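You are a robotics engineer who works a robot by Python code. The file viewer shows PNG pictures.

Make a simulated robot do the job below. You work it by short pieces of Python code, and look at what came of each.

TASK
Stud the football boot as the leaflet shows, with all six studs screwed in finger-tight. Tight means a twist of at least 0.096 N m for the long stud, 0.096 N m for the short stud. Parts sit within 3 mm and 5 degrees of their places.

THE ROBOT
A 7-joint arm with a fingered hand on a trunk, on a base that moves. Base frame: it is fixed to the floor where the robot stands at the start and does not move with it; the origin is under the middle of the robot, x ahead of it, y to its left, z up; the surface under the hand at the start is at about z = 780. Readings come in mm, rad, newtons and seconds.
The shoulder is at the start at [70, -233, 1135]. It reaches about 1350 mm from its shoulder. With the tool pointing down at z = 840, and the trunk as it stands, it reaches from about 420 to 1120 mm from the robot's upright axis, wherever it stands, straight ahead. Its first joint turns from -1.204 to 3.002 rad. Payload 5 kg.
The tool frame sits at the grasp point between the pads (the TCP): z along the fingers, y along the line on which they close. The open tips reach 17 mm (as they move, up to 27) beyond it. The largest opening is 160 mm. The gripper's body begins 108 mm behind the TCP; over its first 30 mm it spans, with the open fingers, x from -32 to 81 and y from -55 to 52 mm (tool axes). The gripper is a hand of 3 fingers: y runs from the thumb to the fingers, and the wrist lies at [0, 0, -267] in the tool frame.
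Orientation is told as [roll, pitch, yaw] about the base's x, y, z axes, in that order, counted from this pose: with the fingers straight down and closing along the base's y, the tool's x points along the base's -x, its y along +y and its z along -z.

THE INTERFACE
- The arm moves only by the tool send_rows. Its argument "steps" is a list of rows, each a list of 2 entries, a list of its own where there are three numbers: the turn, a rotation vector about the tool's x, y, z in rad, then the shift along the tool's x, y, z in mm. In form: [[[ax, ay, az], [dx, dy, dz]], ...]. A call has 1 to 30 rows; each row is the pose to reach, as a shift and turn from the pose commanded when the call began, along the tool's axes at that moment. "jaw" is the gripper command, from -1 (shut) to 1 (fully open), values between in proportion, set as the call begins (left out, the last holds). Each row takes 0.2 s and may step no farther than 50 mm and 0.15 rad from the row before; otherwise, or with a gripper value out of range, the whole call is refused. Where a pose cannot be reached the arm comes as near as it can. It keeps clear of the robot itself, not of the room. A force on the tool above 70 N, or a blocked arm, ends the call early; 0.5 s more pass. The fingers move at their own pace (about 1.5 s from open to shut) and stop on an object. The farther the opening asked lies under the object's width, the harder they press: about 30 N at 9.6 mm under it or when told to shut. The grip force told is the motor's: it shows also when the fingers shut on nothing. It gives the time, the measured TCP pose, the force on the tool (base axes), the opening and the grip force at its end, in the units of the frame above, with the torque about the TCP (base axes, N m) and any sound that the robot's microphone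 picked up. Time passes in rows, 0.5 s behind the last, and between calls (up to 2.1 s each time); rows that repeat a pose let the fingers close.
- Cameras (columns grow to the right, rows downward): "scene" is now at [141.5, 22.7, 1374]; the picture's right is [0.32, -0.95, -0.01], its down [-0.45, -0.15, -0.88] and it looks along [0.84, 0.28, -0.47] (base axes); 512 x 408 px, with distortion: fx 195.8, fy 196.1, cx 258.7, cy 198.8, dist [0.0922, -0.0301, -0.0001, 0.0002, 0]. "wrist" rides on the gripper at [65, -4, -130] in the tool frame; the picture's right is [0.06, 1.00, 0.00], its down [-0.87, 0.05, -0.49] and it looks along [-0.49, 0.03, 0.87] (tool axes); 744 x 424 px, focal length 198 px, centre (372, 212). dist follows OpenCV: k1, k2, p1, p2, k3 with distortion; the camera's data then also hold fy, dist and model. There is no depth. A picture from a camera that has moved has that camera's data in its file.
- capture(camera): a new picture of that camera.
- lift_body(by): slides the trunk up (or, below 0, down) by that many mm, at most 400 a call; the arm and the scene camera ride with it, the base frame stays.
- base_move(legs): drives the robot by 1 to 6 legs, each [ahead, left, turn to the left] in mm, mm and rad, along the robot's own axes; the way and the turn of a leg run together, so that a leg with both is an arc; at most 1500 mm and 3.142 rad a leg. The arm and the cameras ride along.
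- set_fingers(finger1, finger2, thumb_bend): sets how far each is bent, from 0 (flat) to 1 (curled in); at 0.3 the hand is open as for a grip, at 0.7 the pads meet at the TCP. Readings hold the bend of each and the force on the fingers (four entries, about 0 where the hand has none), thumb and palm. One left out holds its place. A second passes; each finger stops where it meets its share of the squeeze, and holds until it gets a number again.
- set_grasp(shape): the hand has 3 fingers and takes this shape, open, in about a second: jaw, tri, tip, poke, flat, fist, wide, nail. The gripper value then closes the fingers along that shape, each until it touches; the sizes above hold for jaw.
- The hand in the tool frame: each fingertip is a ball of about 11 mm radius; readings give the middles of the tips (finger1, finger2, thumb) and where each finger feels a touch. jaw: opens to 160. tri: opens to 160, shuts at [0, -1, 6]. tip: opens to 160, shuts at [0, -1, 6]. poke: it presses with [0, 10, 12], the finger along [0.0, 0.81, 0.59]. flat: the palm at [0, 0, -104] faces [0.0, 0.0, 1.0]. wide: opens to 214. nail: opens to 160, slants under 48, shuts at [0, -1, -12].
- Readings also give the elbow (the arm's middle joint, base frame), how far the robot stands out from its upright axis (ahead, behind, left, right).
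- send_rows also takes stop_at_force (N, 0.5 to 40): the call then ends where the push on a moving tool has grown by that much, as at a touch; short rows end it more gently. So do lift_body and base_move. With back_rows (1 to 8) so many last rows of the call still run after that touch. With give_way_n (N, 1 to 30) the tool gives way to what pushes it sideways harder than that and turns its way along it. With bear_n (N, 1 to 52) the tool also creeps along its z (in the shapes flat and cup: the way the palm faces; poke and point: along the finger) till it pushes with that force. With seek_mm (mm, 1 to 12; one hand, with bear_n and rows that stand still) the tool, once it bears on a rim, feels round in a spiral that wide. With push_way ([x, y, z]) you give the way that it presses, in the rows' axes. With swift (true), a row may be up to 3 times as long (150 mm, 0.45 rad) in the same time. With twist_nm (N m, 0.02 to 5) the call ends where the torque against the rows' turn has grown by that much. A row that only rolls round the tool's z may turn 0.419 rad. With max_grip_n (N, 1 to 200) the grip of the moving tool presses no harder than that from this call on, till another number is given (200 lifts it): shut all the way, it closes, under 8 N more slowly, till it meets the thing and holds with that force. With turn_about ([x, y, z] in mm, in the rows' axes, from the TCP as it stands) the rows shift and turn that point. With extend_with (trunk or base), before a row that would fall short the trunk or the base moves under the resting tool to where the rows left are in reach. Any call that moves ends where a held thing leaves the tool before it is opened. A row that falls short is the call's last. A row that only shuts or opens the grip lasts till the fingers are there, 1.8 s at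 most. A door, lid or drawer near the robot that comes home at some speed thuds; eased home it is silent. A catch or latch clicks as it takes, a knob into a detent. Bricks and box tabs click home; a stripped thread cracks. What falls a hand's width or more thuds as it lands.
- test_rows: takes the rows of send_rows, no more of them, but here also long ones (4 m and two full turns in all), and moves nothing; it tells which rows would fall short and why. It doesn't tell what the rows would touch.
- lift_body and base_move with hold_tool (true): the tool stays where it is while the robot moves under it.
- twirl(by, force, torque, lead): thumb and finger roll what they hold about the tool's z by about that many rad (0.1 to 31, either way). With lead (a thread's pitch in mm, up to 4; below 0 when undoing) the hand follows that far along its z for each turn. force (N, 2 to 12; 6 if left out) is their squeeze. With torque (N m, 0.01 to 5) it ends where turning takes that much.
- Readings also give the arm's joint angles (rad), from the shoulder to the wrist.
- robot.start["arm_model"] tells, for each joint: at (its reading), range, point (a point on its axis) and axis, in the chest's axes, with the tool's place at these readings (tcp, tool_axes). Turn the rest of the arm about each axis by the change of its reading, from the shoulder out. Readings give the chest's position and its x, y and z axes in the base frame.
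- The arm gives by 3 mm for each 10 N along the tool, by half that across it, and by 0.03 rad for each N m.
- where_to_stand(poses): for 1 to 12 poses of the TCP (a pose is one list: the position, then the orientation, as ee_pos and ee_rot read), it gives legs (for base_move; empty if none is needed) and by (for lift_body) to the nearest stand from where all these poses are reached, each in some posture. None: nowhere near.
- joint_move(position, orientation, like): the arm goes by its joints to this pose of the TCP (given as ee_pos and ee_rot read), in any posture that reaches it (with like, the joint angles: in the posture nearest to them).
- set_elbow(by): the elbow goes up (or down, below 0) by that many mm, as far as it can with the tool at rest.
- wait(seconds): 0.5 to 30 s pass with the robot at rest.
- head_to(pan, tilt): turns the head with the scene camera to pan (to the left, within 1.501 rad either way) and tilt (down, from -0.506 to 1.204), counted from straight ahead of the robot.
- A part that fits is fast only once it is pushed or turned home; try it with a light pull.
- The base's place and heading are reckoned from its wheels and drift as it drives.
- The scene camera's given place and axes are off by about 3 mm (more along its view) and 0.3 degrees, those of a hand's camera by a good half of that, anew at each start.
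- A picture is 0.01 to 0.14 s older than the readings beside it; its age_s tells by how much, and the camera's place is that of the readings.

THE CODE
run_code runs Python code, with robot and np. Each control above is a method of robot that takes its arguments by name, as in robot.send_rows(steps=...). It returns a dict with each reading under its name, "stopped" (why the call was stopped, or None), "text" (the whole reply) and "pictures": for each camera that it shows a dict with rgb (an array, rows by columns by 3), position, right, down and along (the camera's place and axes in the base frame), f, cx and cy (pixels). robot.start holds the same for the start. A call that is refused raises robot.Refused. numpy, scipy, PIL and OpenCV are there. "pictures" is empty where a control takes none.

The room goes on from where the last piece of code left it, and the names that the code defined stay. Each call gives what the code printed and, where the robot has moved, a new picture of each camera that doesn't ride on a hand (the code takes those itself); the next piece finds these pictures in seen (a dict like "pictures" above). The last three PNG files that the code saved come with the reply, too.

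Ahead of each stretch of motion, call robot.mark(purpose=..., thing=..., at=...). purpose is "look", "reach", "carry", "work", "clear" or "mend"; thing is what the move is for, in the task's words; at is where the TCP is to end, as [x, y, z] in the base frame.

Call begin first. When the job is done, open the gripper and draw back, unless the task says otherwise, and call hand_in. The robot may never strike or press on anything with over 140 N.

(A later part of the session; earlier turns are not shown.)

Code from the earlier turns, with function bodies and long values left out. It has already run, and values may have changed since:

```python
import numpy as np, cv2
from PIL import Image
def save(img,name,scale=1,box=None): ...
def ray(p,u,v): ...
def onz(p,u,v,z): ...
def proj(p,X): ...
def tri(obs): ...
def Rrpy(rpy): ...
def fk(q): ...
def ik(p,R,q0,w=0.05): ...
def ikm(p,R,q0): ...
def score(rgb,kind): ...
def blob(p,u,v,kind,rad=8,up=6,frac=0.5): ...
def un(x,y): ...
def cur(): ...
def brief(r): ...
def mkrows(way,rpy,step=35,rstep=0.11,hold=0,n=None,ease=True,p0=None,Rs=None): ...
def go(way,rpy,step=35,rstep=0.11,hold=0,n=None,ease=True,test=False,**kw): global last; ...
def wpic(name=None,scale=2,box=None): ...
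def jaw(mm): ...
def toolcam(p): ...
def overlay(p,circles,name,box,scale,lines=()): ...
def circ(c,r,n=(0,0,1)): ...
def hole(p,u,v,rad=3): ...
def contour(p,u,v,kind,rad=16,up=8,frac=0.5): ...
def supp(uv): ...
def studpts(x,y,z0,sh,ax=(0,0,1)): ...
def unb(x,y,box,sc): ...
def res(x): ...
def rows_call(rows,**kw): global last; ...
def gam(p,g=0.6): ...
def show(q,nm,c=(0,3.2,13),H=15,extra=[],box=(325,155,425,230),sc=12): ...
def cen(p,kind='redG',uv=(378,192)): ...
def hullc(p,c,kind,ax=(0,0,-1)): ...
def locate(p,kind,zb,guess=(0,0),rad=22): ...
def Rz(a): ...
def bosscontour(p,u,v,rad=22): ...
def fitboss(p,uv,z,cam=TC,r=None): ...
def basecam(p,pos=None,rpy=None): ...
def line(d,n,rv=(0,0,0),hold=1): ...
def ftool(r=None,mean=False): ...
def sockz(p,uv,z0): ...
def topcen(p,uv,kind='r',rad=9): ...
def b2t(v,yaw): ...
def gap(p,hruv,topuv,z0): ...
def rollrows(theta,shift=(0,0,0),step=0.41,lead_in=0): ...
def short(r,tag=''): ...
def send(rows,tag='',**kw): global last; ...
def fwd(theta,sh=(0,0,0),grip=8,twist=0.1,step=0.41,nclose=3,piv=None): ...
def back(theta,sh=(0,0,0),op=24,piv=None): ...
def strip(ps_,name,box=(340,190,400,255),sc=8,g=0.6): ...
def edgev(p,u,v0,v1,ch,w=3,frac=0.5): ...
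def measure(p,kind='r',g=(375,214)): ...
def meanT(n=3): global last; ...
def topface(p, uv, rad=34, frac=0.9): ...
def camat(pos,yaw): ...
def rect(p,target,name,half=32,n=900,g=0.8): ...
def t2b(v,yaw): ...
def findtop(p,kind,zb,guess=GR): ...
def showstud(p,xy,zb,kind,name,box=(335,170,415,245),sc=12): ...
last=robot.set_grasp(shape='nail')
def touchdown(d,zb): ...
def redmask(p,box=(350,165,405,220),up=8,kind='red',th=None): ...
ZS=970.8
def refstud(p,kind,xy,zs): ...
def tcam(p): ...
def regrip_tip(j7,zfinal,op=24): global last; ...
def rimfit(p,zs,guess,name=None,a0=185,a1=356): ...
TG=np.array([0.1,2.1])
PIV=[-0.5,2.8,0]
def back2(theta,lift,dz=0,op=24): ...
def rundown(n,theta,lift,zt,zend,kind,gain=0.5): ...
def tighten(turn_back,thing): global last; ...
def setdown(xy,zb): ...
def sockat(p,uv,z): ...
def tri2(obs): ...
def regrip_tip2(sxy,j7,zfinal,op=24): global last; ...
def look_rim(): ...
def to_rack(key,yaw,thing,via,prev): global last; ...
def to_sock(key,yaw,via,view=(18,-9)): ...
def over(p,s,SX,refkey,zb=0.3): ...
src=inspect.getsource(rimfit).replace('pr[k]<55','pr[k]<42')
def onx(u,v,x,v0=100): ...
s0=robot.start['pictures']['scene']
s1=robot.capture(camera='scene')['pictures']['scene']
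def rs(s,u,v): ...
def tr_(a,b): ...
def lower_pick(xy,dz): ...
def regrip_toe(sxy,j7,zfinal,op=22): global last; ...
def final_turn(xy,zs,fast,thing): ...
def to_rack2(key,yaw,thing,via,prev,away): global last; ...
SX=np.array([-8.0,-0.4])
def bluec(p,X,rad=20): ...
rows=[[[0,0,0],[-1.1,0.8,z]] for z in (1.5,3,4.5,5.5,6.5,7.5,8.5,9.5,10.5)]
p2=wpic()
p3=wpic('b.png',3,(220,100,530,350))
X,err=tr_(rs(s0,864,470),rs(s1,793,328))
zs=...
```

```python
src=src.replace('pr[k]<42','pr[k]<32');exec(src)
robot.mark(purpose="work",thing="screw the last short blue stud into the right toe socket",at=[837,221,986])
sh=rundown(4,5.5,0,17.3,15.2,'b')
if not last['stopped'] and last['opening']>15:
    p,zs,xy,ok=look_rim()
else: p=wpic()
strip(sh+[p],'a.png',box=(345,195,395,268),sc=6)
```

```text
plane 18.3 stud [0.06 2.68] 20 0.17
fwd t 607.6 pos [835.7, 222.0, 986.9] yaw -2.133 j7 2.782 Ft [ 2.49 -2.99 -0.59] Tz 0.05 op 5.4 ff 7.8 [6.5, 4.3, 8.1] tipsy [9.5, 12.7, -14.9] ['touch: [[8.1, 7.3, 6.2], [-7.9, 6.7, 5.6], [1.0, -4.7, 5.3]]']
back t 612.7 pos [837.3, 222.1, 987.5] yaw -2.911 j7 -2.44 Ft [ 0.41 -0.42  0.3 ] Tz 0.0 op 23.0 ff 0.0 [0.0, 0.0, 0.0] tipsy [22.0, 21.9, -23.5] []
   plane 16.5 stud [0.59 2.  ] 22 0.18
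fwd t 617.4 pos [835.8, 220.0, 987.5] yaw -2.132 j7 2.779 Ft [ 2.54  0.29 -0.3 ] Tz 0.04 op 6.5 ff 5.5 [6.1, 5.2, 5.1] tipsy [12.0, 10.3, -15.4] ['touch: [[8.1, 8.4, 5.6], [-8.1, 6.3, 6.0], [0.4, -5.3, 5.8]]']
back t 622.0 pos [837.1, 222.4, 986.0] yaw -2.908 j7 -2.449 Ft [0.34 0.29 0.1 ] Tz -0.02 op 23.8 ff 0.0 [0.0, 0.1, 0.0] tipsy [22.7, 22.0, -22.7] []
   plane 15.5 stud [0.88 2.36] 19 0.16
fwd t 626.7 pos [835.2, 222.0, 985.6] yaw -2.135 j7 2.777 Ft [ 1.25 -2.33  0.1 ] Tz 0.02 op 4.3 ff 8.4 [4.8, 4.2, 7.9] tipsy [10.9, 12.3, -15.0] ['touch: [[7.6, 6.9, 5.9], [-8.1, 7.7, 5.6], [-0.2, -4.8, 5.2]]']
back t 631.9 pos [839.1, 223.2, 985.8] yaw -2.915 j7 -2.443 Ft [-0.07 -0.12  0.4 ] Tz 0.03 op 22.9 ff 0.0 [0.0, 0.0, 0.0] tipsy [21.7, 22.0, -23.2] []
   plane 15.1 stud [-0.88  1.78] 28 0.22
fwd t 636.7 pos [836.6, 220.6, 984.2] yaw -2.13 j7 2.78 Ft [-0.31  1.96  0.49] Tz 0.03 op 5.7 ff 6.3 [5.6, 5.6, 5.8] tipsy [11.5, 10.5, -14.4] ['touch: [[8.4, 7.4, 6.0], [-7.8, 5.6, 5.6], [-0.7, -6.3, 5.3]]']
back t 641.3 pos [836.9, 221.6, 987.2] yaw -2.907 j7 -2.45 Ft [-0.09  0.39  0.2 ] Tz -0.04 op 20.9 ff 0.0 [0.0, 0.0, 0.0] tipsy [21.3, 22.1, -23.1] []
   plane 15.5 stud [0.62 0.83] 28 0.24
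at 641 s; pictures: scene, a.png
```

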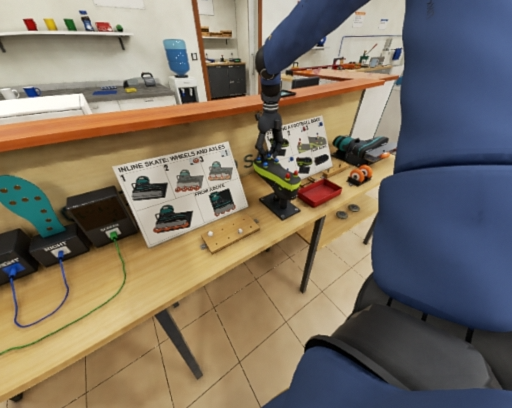

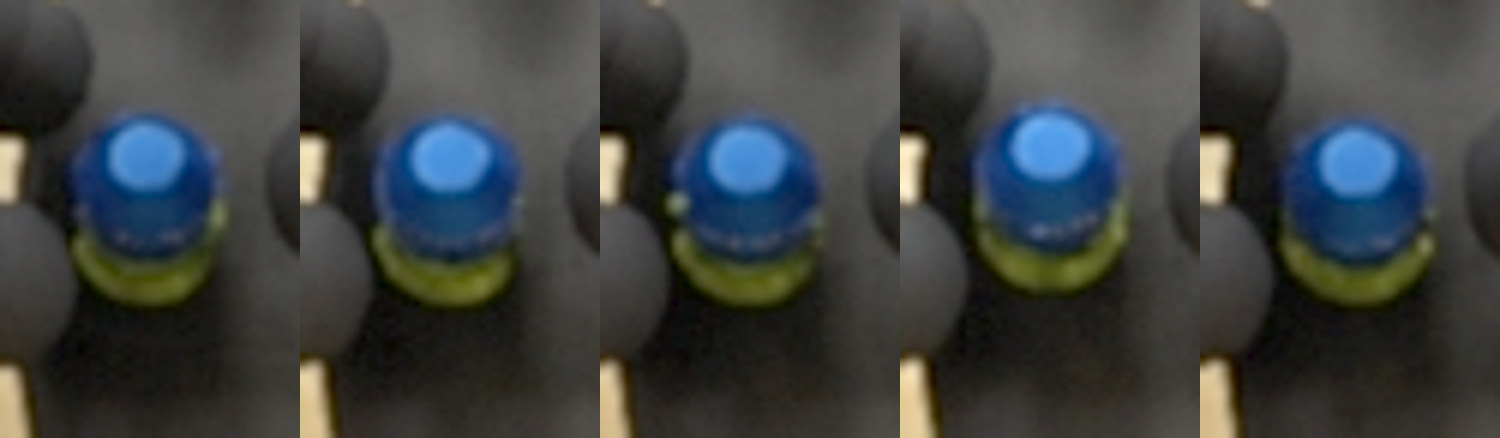

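```python
pa=final_turn(xy,zs-0.5,2.85,"tighten the last short blue stud in the right toe socket")
strip([p,pa],'a.png',box=(340,200,400,268),sc=8)
```

```text
final t 645.9 pos [837.7, 215.5, 985.9] yaw -0.033 j7 0.724 Ft [ 1.57 -0.95  0.  ] Tz 0.09 op 5.1 ff 13.6 [9.0, 9.3, 10.0] tipsy [3.7, 13.7, -14.1] ['touch: [[7.9, 5.0, 5.1], [-9.0, 9.4, 7.9], [0.3, -4.4, 5.5]]', 'stopped in row 15: the torque grew by the amount asked; the commanded pose is now the measured one']
turned 3.1740000000000004
T [[0.0], [-0.03], [0.1]] F [ 1.97 -0.86  0.11]
at 646 s; pictures: scene, a.png
```

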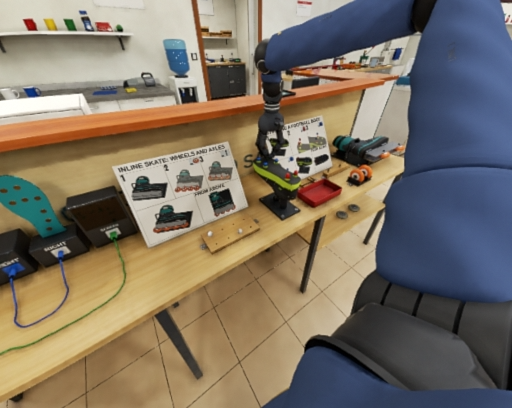

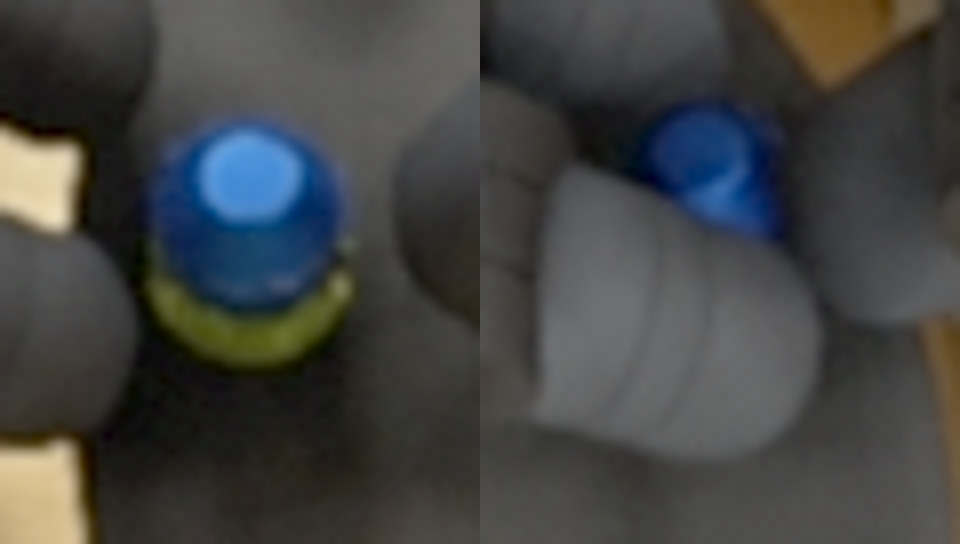

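```python
send([[[0,0,0],[0,0,0]]],'open',jaw=jaw(20))
p,zs,xy,ok=look_rim()
d=np.clip((xy-TG)*0.6,-1.2,1.2) if ok else np.zeros(2)
send([[[0,0,0],[d[0],d[1],float(np.clip((zs-15.0)*0.6,-1,1))]]]*5,'grip',jaw=-1,max_grip_n=15)
pa=wpic()
if all(t is not None and t[2]<10 for t in last.get('touch',[None])):
    send([[[0,0,0.05*i],[0,0,0]] for i in range(1,15)],'tight',twist_nm=0.16,turn_about=PIV)
    if last['stopped'] and last['ft_torque'][2]<0.14:
        send([[[0,0,0.035*i],[0,0,0]] for i in range(1,4)],'nudge',twist_nm=0.12,turn_about=PIV)
    meanT(2)
strip([p,pa,wpic()],'a.png',box=(340,200,400,268),sc=8)
```

```text
open t 647.9 pos [838.0, 216.0, 986.1] yaw -0.035 j7 0.726 Ft [-0.3   0.01 -0.  ] Tz 0.02 op 20.9 ff 0.0 [0.0, 0.0, 0.0] tipsy [21.2, 20.8, -22.5] ['mean force: [-1.69, -0.69, -0.07]']
   plane 15.0 stud [-1.28  3.13] 33 0.19
grip t 649.4 pos [837.7, 215.2, 984.8] yaw -0.032 j7 0.726 Ft [-0.13 -1.   -0.11] Tz 0.02 op 4.5 ff 15.4 [6.5, 6.4, 14.0] tipsy [10.9, 12.3, -14.6] ['mean force: [-0.49, -0.9, -0.14]', 'touch: [[6.5, 8.2, 6.0], [-7.8, 8.0, 5.5], [0.3, -5.1, 5.1]]']
tight t 654.1 pos [834.6, 217.3, 983.7] yaw -0.727 j7 1.41 Ft [ 1.66 -5.36  0.41] Tz 0.15 op 3.7 ff 15.0 [14.7, 6.8, 14.7] tipsy [6.9, 12.3, -13.6] ['touch: [[9.0, 5.2, 15.6], [-7.4, 8.2, 5.9], [0.4, -5.2, 3.9]]']
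T [[0.09, 0.12], [0.06, 0.06], [0.15, 0.15]] F [ 1.17 -4.89 -0.14]
at 655 s; pictures: scene, a.png
```

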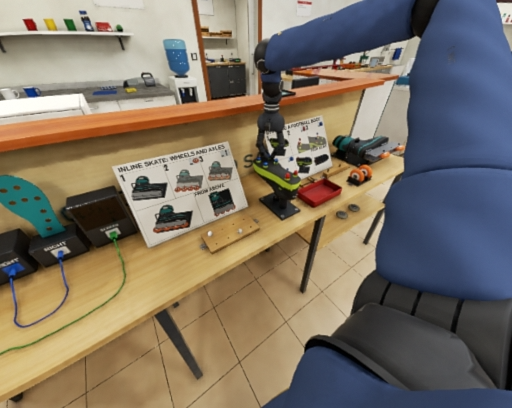

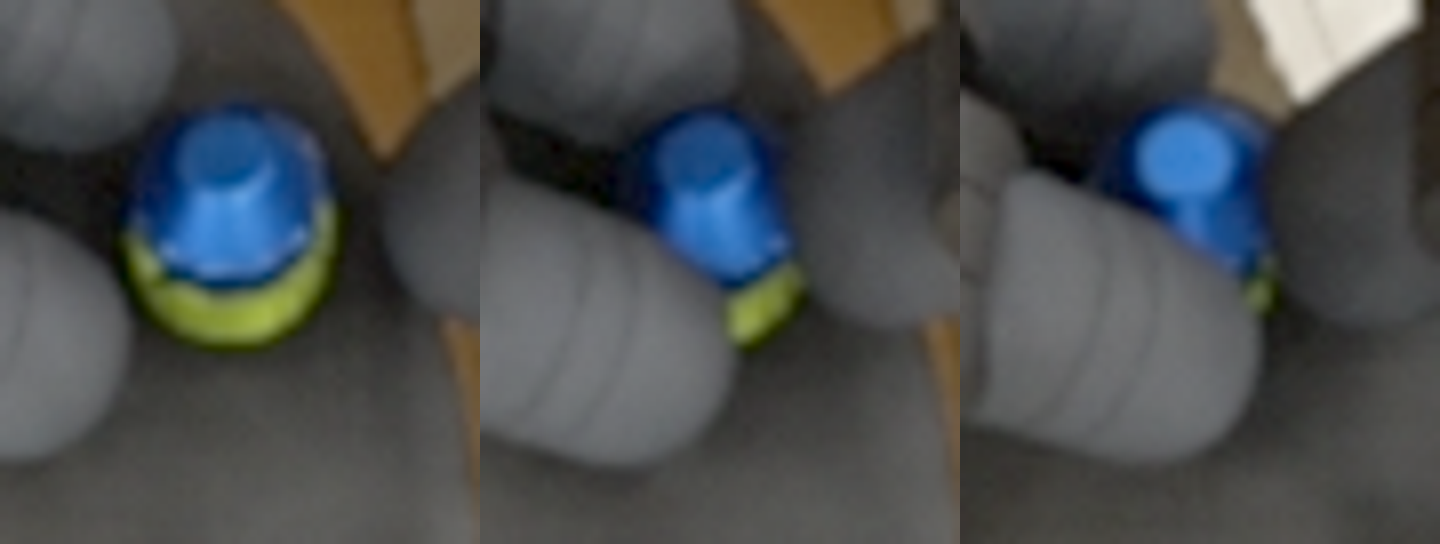

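```python
robot.mark(purpose="mend",thing="tighten the last short blue stud in the right toe socket",at=[835,217,986.5])
send([[[0,0,0],[0,0,0]],[[0,0,0],[0,0,-1.8]],[[0,0,0],[0,0,-1.8]]],'open',jaw=jaw(20))
p,zs,xy,ok=look_rim()
d=np.clip((xy-TG)*0.6,-1.2,1.2) if ok else np.zeros(2)
send([[[0,0,0],[d[0],d[1],0]]]*5,'grip',jaw=-1,max_grip_n=15)
pa=wpic()
if all(t is not None and t[2]<10 for t in last.get('touch',[None])):
    send([[[0,0,0.05*i],[0,0,0]] for i in range(1,15)],'tight',twist_nm=0.16,turn_about=PIV)
    if last['stopped'] and last['ft_torque'][2]<0.14:
        send([[[0,0,0.035*i],[0,0,0]] for i in range(1,5)],'nudge',twist_nm=0.12,turn_about=PIV)
    meanT(2);print(last['touch'])
strip([p,pa,wpic()],'a.png',box=(340,200,400,268),sc=8)
```

```text
open t 657.3 pos [836.4, 219.6, 986.1] yaw -0.733 j7 1.415 Ft [-1.09  0.44  0.09] Tz 0.02 op 21.3 ff 0.0 [0.0, 0.1, 0.0] tipsy [21.0, 21.0, -22.4] []
   plane 15.4 stud [-0.53  2.15] 27 0.26
grip t 659.2 pos [836.2, 217.5, 986.7] yaw -0.733 j7 1.414 Ft [-0.66  0.32  0.9 ] Tz -0.01 op 6.1 ff 9.5 [5.1, 3.6, 7.7] tipsy [13.1, 9.8, -14.9] ['mean force: [0.36, 0.34, 0.03]', 'touch: [[8.8, 8.1, 6.3], [-6.5, 7.3, 6.6], [1.0, -5.8, 6.0]]']
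tight t 661.9 pos [835.6, 218.0, 985.6] yaw -1.155 j7 1.836 Ft [ 2.85 -2.01  0.83] Tz 0.16 op 5.6 ff 14.9 [15.4, 6.4, 13.6] tipsy [9.8, 9.8, -13.4] ['touch: [[8.2, 6.8, 7.6], [-8.2, 7.2, 5.2], [0.6, -5.6, 7.2]]', 'stopped in row 10: the torque grew by the amount asked; the commanded pose is now the measured one']
T [[0.0, 0.01], [0.03, 0.01], [0.17, 0.14]] F [ 2.43 -1.73 -0.59]
[[8.0, 7.6, 6.5], [-8.2, 7.0, 5.7], [1.0, -4.9, 7.0]]
at 663 s; pictures: scene, a.png
```

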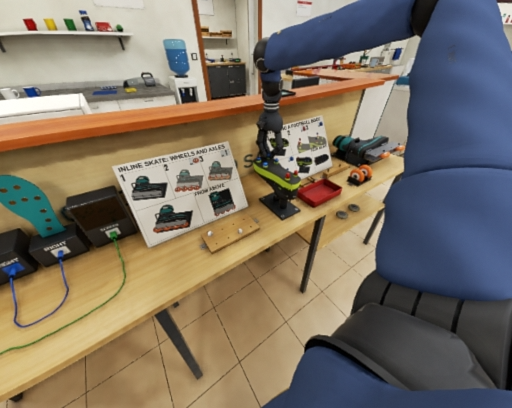

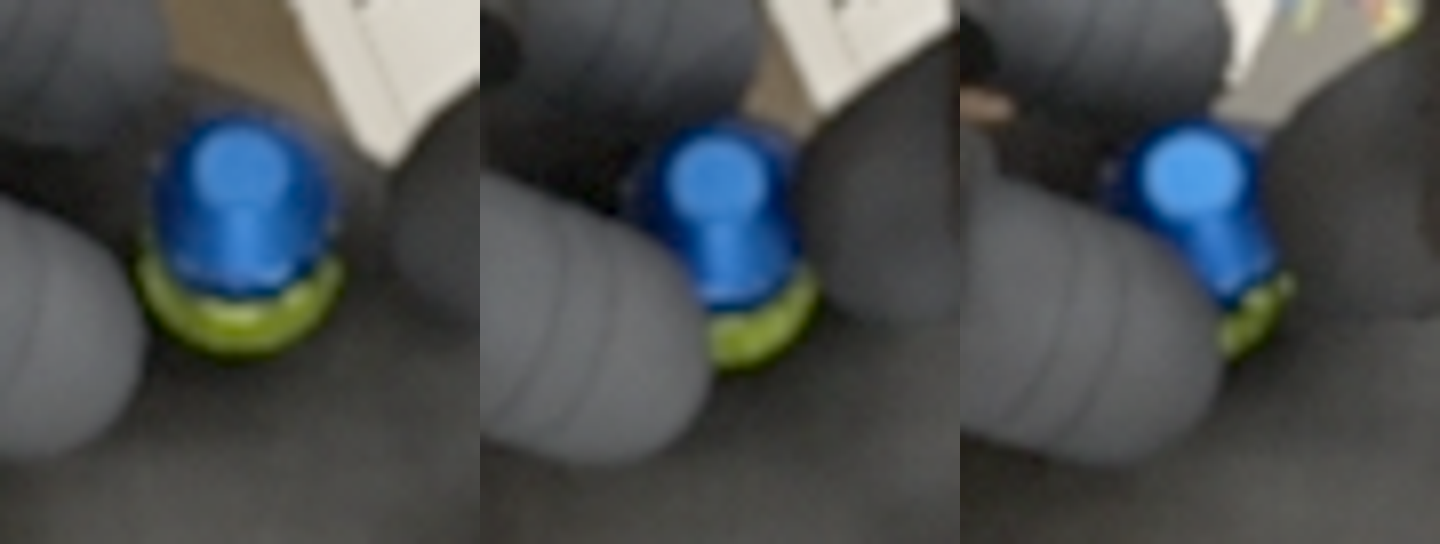

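```python
robot.mark(purpose="clear",thing="studded football boot",at=[690,400,995])
up=1020-last['ee_pos'][2]
send([[[0,0,0],[0,0,0]],[[0,0,0],[0,0,-up*0.15]],[[0,0,0],[0,0,-up*0.55]],[[0,0,0],[0,0,-up]]],'up',jaw=jaw(24),max_grip_n=12)
rows=mkrows([[780,280,1030],[690,400,995]],[0,0,-1.0],step=32,hold=1)
t=robot.test_rows(steps=rows)['text'].split('\n')[0];print(len(rows),t)
if t.startswith('every'):
    send(rows,'away',jaw=1)
    pf=wpic('b.png',4,(240,20,520,260))
    sf=robot.capture(camera='scene')['pictures']['scene'];save(sf['rgb'],'c.png',5,(150,110,400,270))
    rect(pf,[807,243,973],'a.png',half=60,n=1100)
```

```text
up t 664.8 pos [835.1, 217.4, 1021.8] yaw -1.162 j7 1.833 Ft [-0.72 -0.09  0.4 ] Tz 0.0 op 25.9 ff 0.1 [0.0, 0.0, 0.0] tipsy [23.2, 22.8, -23.5] []
11 every row is in reach
away t 667.4 pos [688.9, 400.6, 993.8] yaw -0.996 j7 2.208 Ft [ 1.19 -0.19  0.69] Tz 0.0 op 159.0 ff 0.1 [0.1, 0.0, 0.1] tipsy [90.6, 92.0, -92.3] []
elev 29.930062901662442 px/mm 9.166666666666666
at 667 s; pictures: scene, b.png, c.png, a.png
```

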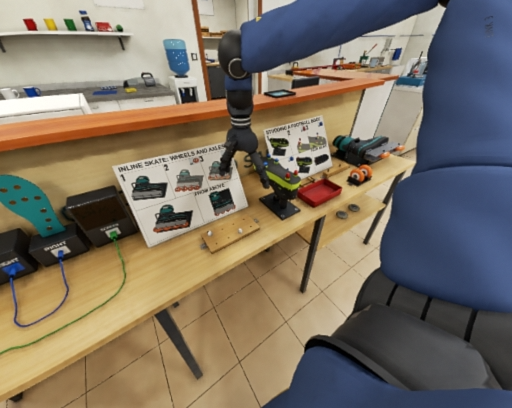

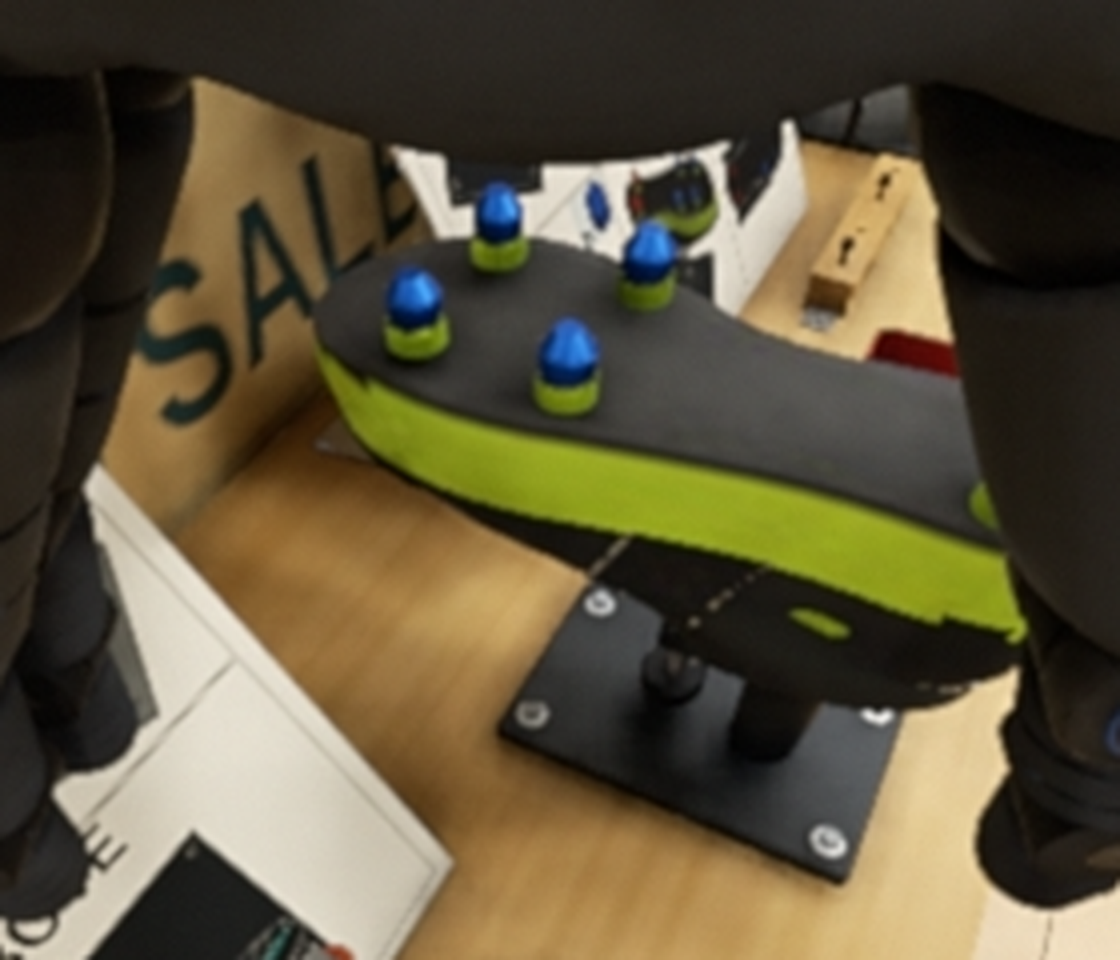

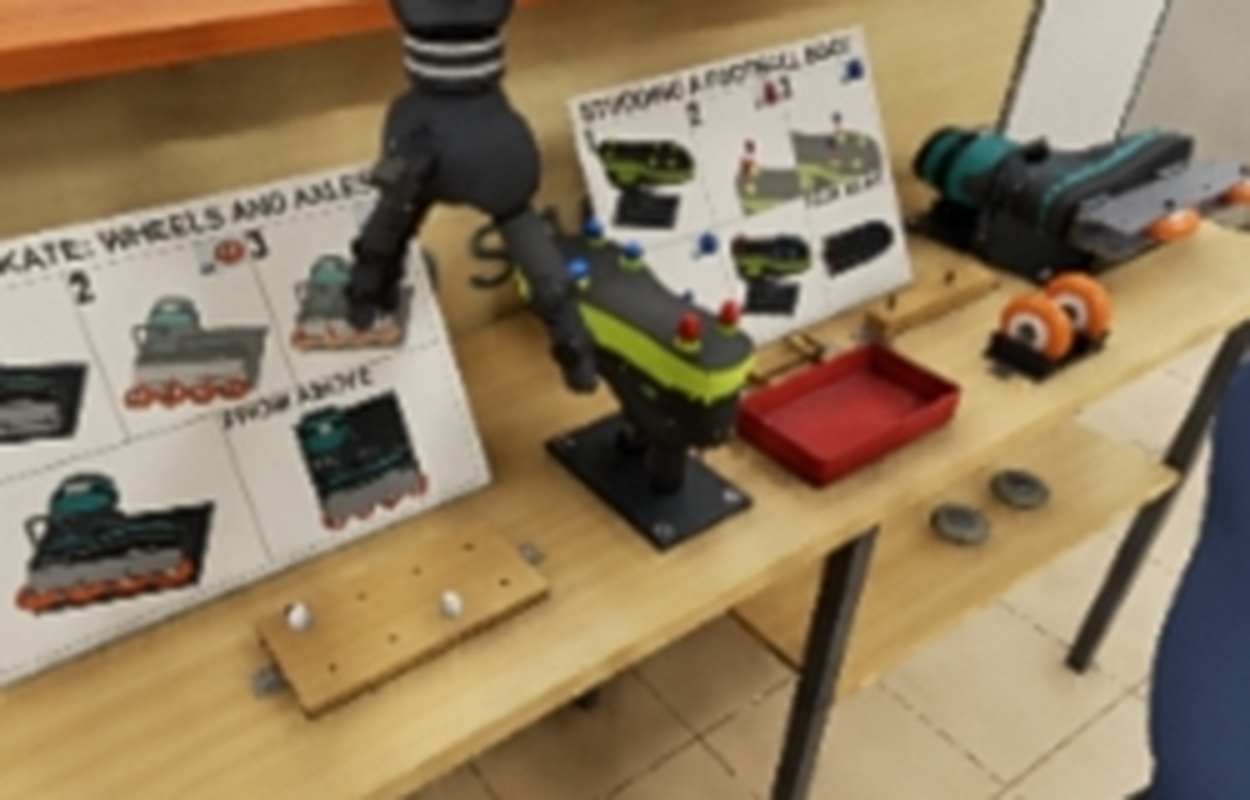

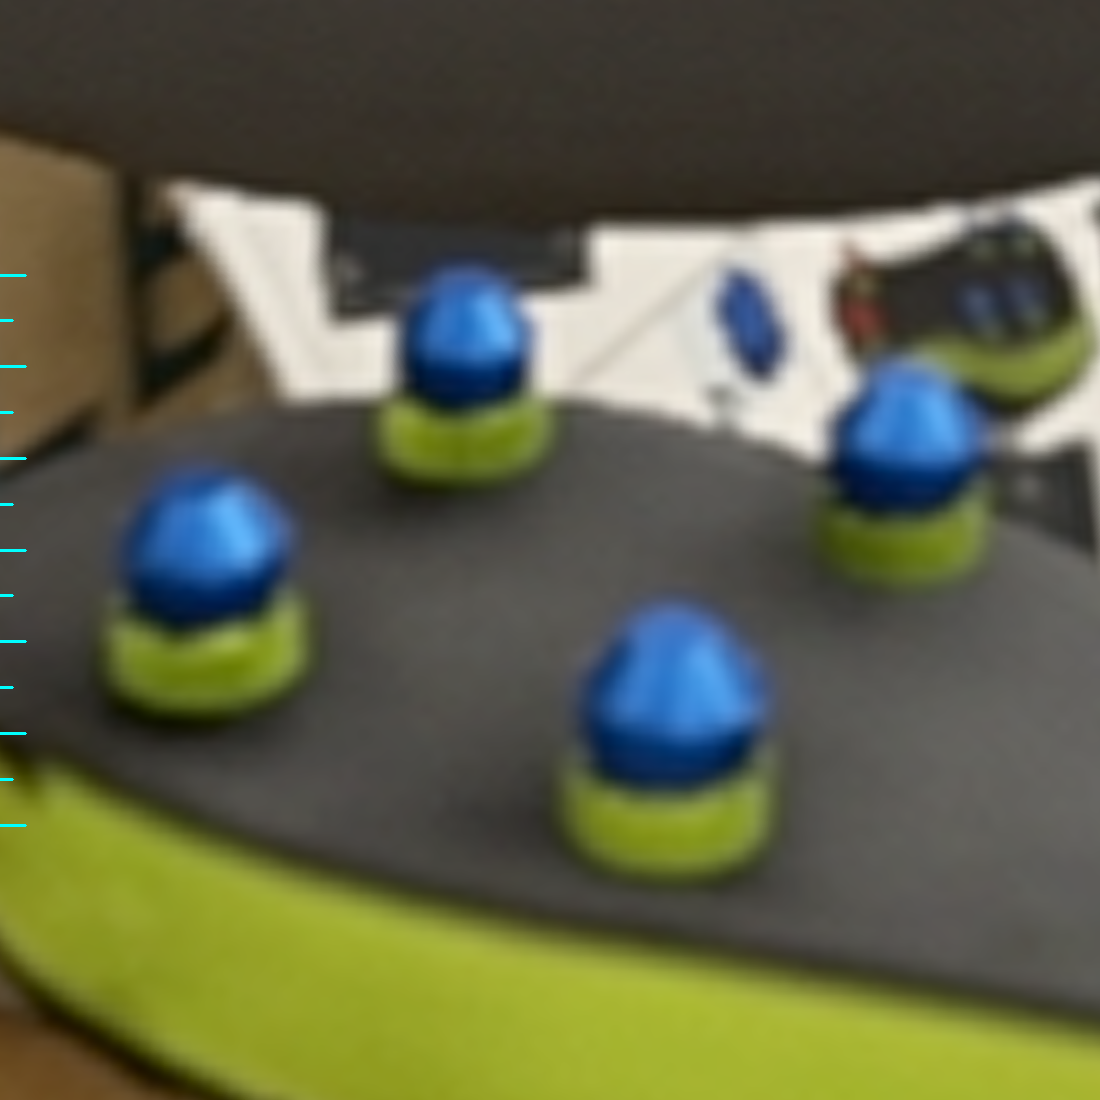

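```python
ims=[pf['rgb'].astype(float)]+[robot.capture(camera='wrist')['pictures']['wrist']['rgb'].astype(float) for _ in range(5)]
pm=dict(pf);pm['rgb']=np.clip(np.mean(ims,0),0,255).astype(np.uint8)
c=basecam(pm);cen={'tl':(828.6,274.3),'tr':(836.6,219.2),'ml':(773.2,269.0),'mr':(781.8,210.0)}
tiles=[]
for k,xy_ in cen.items():
    w=np.r_[xy_,ZS]-c['position'];D=np.linalg.norm(w);w/=D
    r=np.cross(w,[0,0,1]);r/=np.linalg.norm(r);dn=np.cross(w,r)
    sx=np.linspace(-16,16,320);sy=np.linspace(-20,18,380)
    X=np.r_[xy_,ZS]+sx[None,:,None]*r+sy[:,None,None]*dn
    uv=proj(c,X.reshape(-1,3)).reshape(380,320,2).astype(np.float32)
    im=cv2.remap(np.ascontiguousarray(pm['rgb']),uv[...,0],uv[...,1],cv2.INTER_CUBIC)
    f=im.astype(float);bl=f[...,2]-np.maximum(f[...,0],f[...,1]*0.8);li=np.minimum(f[...,0],f[...,1])-f[...,2]
    col=np.average(np.arange(320),weights=np.clip(bl[60:220]-25,0,None).sum(0));a=slice(int(col)-15,int(col)+15)
    pb_=bl[:,a].mean(1);pl_=li[:,a].mean(1)
    top=np.nonzero(pb_>0.5*pb_.max())[0][0];pk_=200+np.argmax(pl_[200:]);seam=np.nonzero(pl_[:pk_]<0.3*pl_[pk_])[0][-1];bot=pk_+np.nonzero(pl_[pk_:]<0.5*pl_[pk_])[0][0]
    el=np.arcsin(-w[2])
    print(k,'elev',round(np.degrees(el),1),'top z',round(ZS+(-(sy[top])-4.2*np.sin(el))/np.cos(el),1),'seam z',round(ZS+(-(sy[seam])+8.8*np.sin(el))/np.cos(el),1),'boss foot z',round(ZS+(-(sy[bot])+10.1*np.sin(el))/np.cos(el),1))
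    im=gam({'rgb':im},0.75)['rgb'].copy();cv2.line(im,(0,200),(20,200),(0,255,255),1);tiles.append(im)
Image.fromarray(np.hstack(tiles)).save('a.png')
```

```text
tl elev 31.2 top z 986.6 seam z 975.4 boss foot z 966.9
tr elev 27.1 top z 988.0 seam z 975.1 boss foot z 967.4
ml elev 34.7 top z 988.4 seam z 974.9 boss foot z 967.2
mr elev 29.0 top z 987.7 seam z 975.3 boss foot z 968.1
at 667 s; pictures: a.png
```

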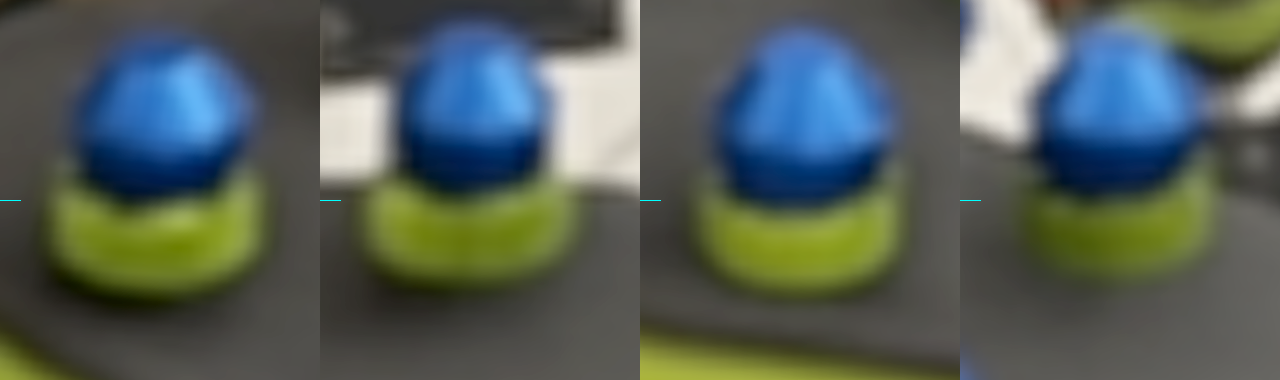

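Request:
hand_in()

```text
Handed in.
```

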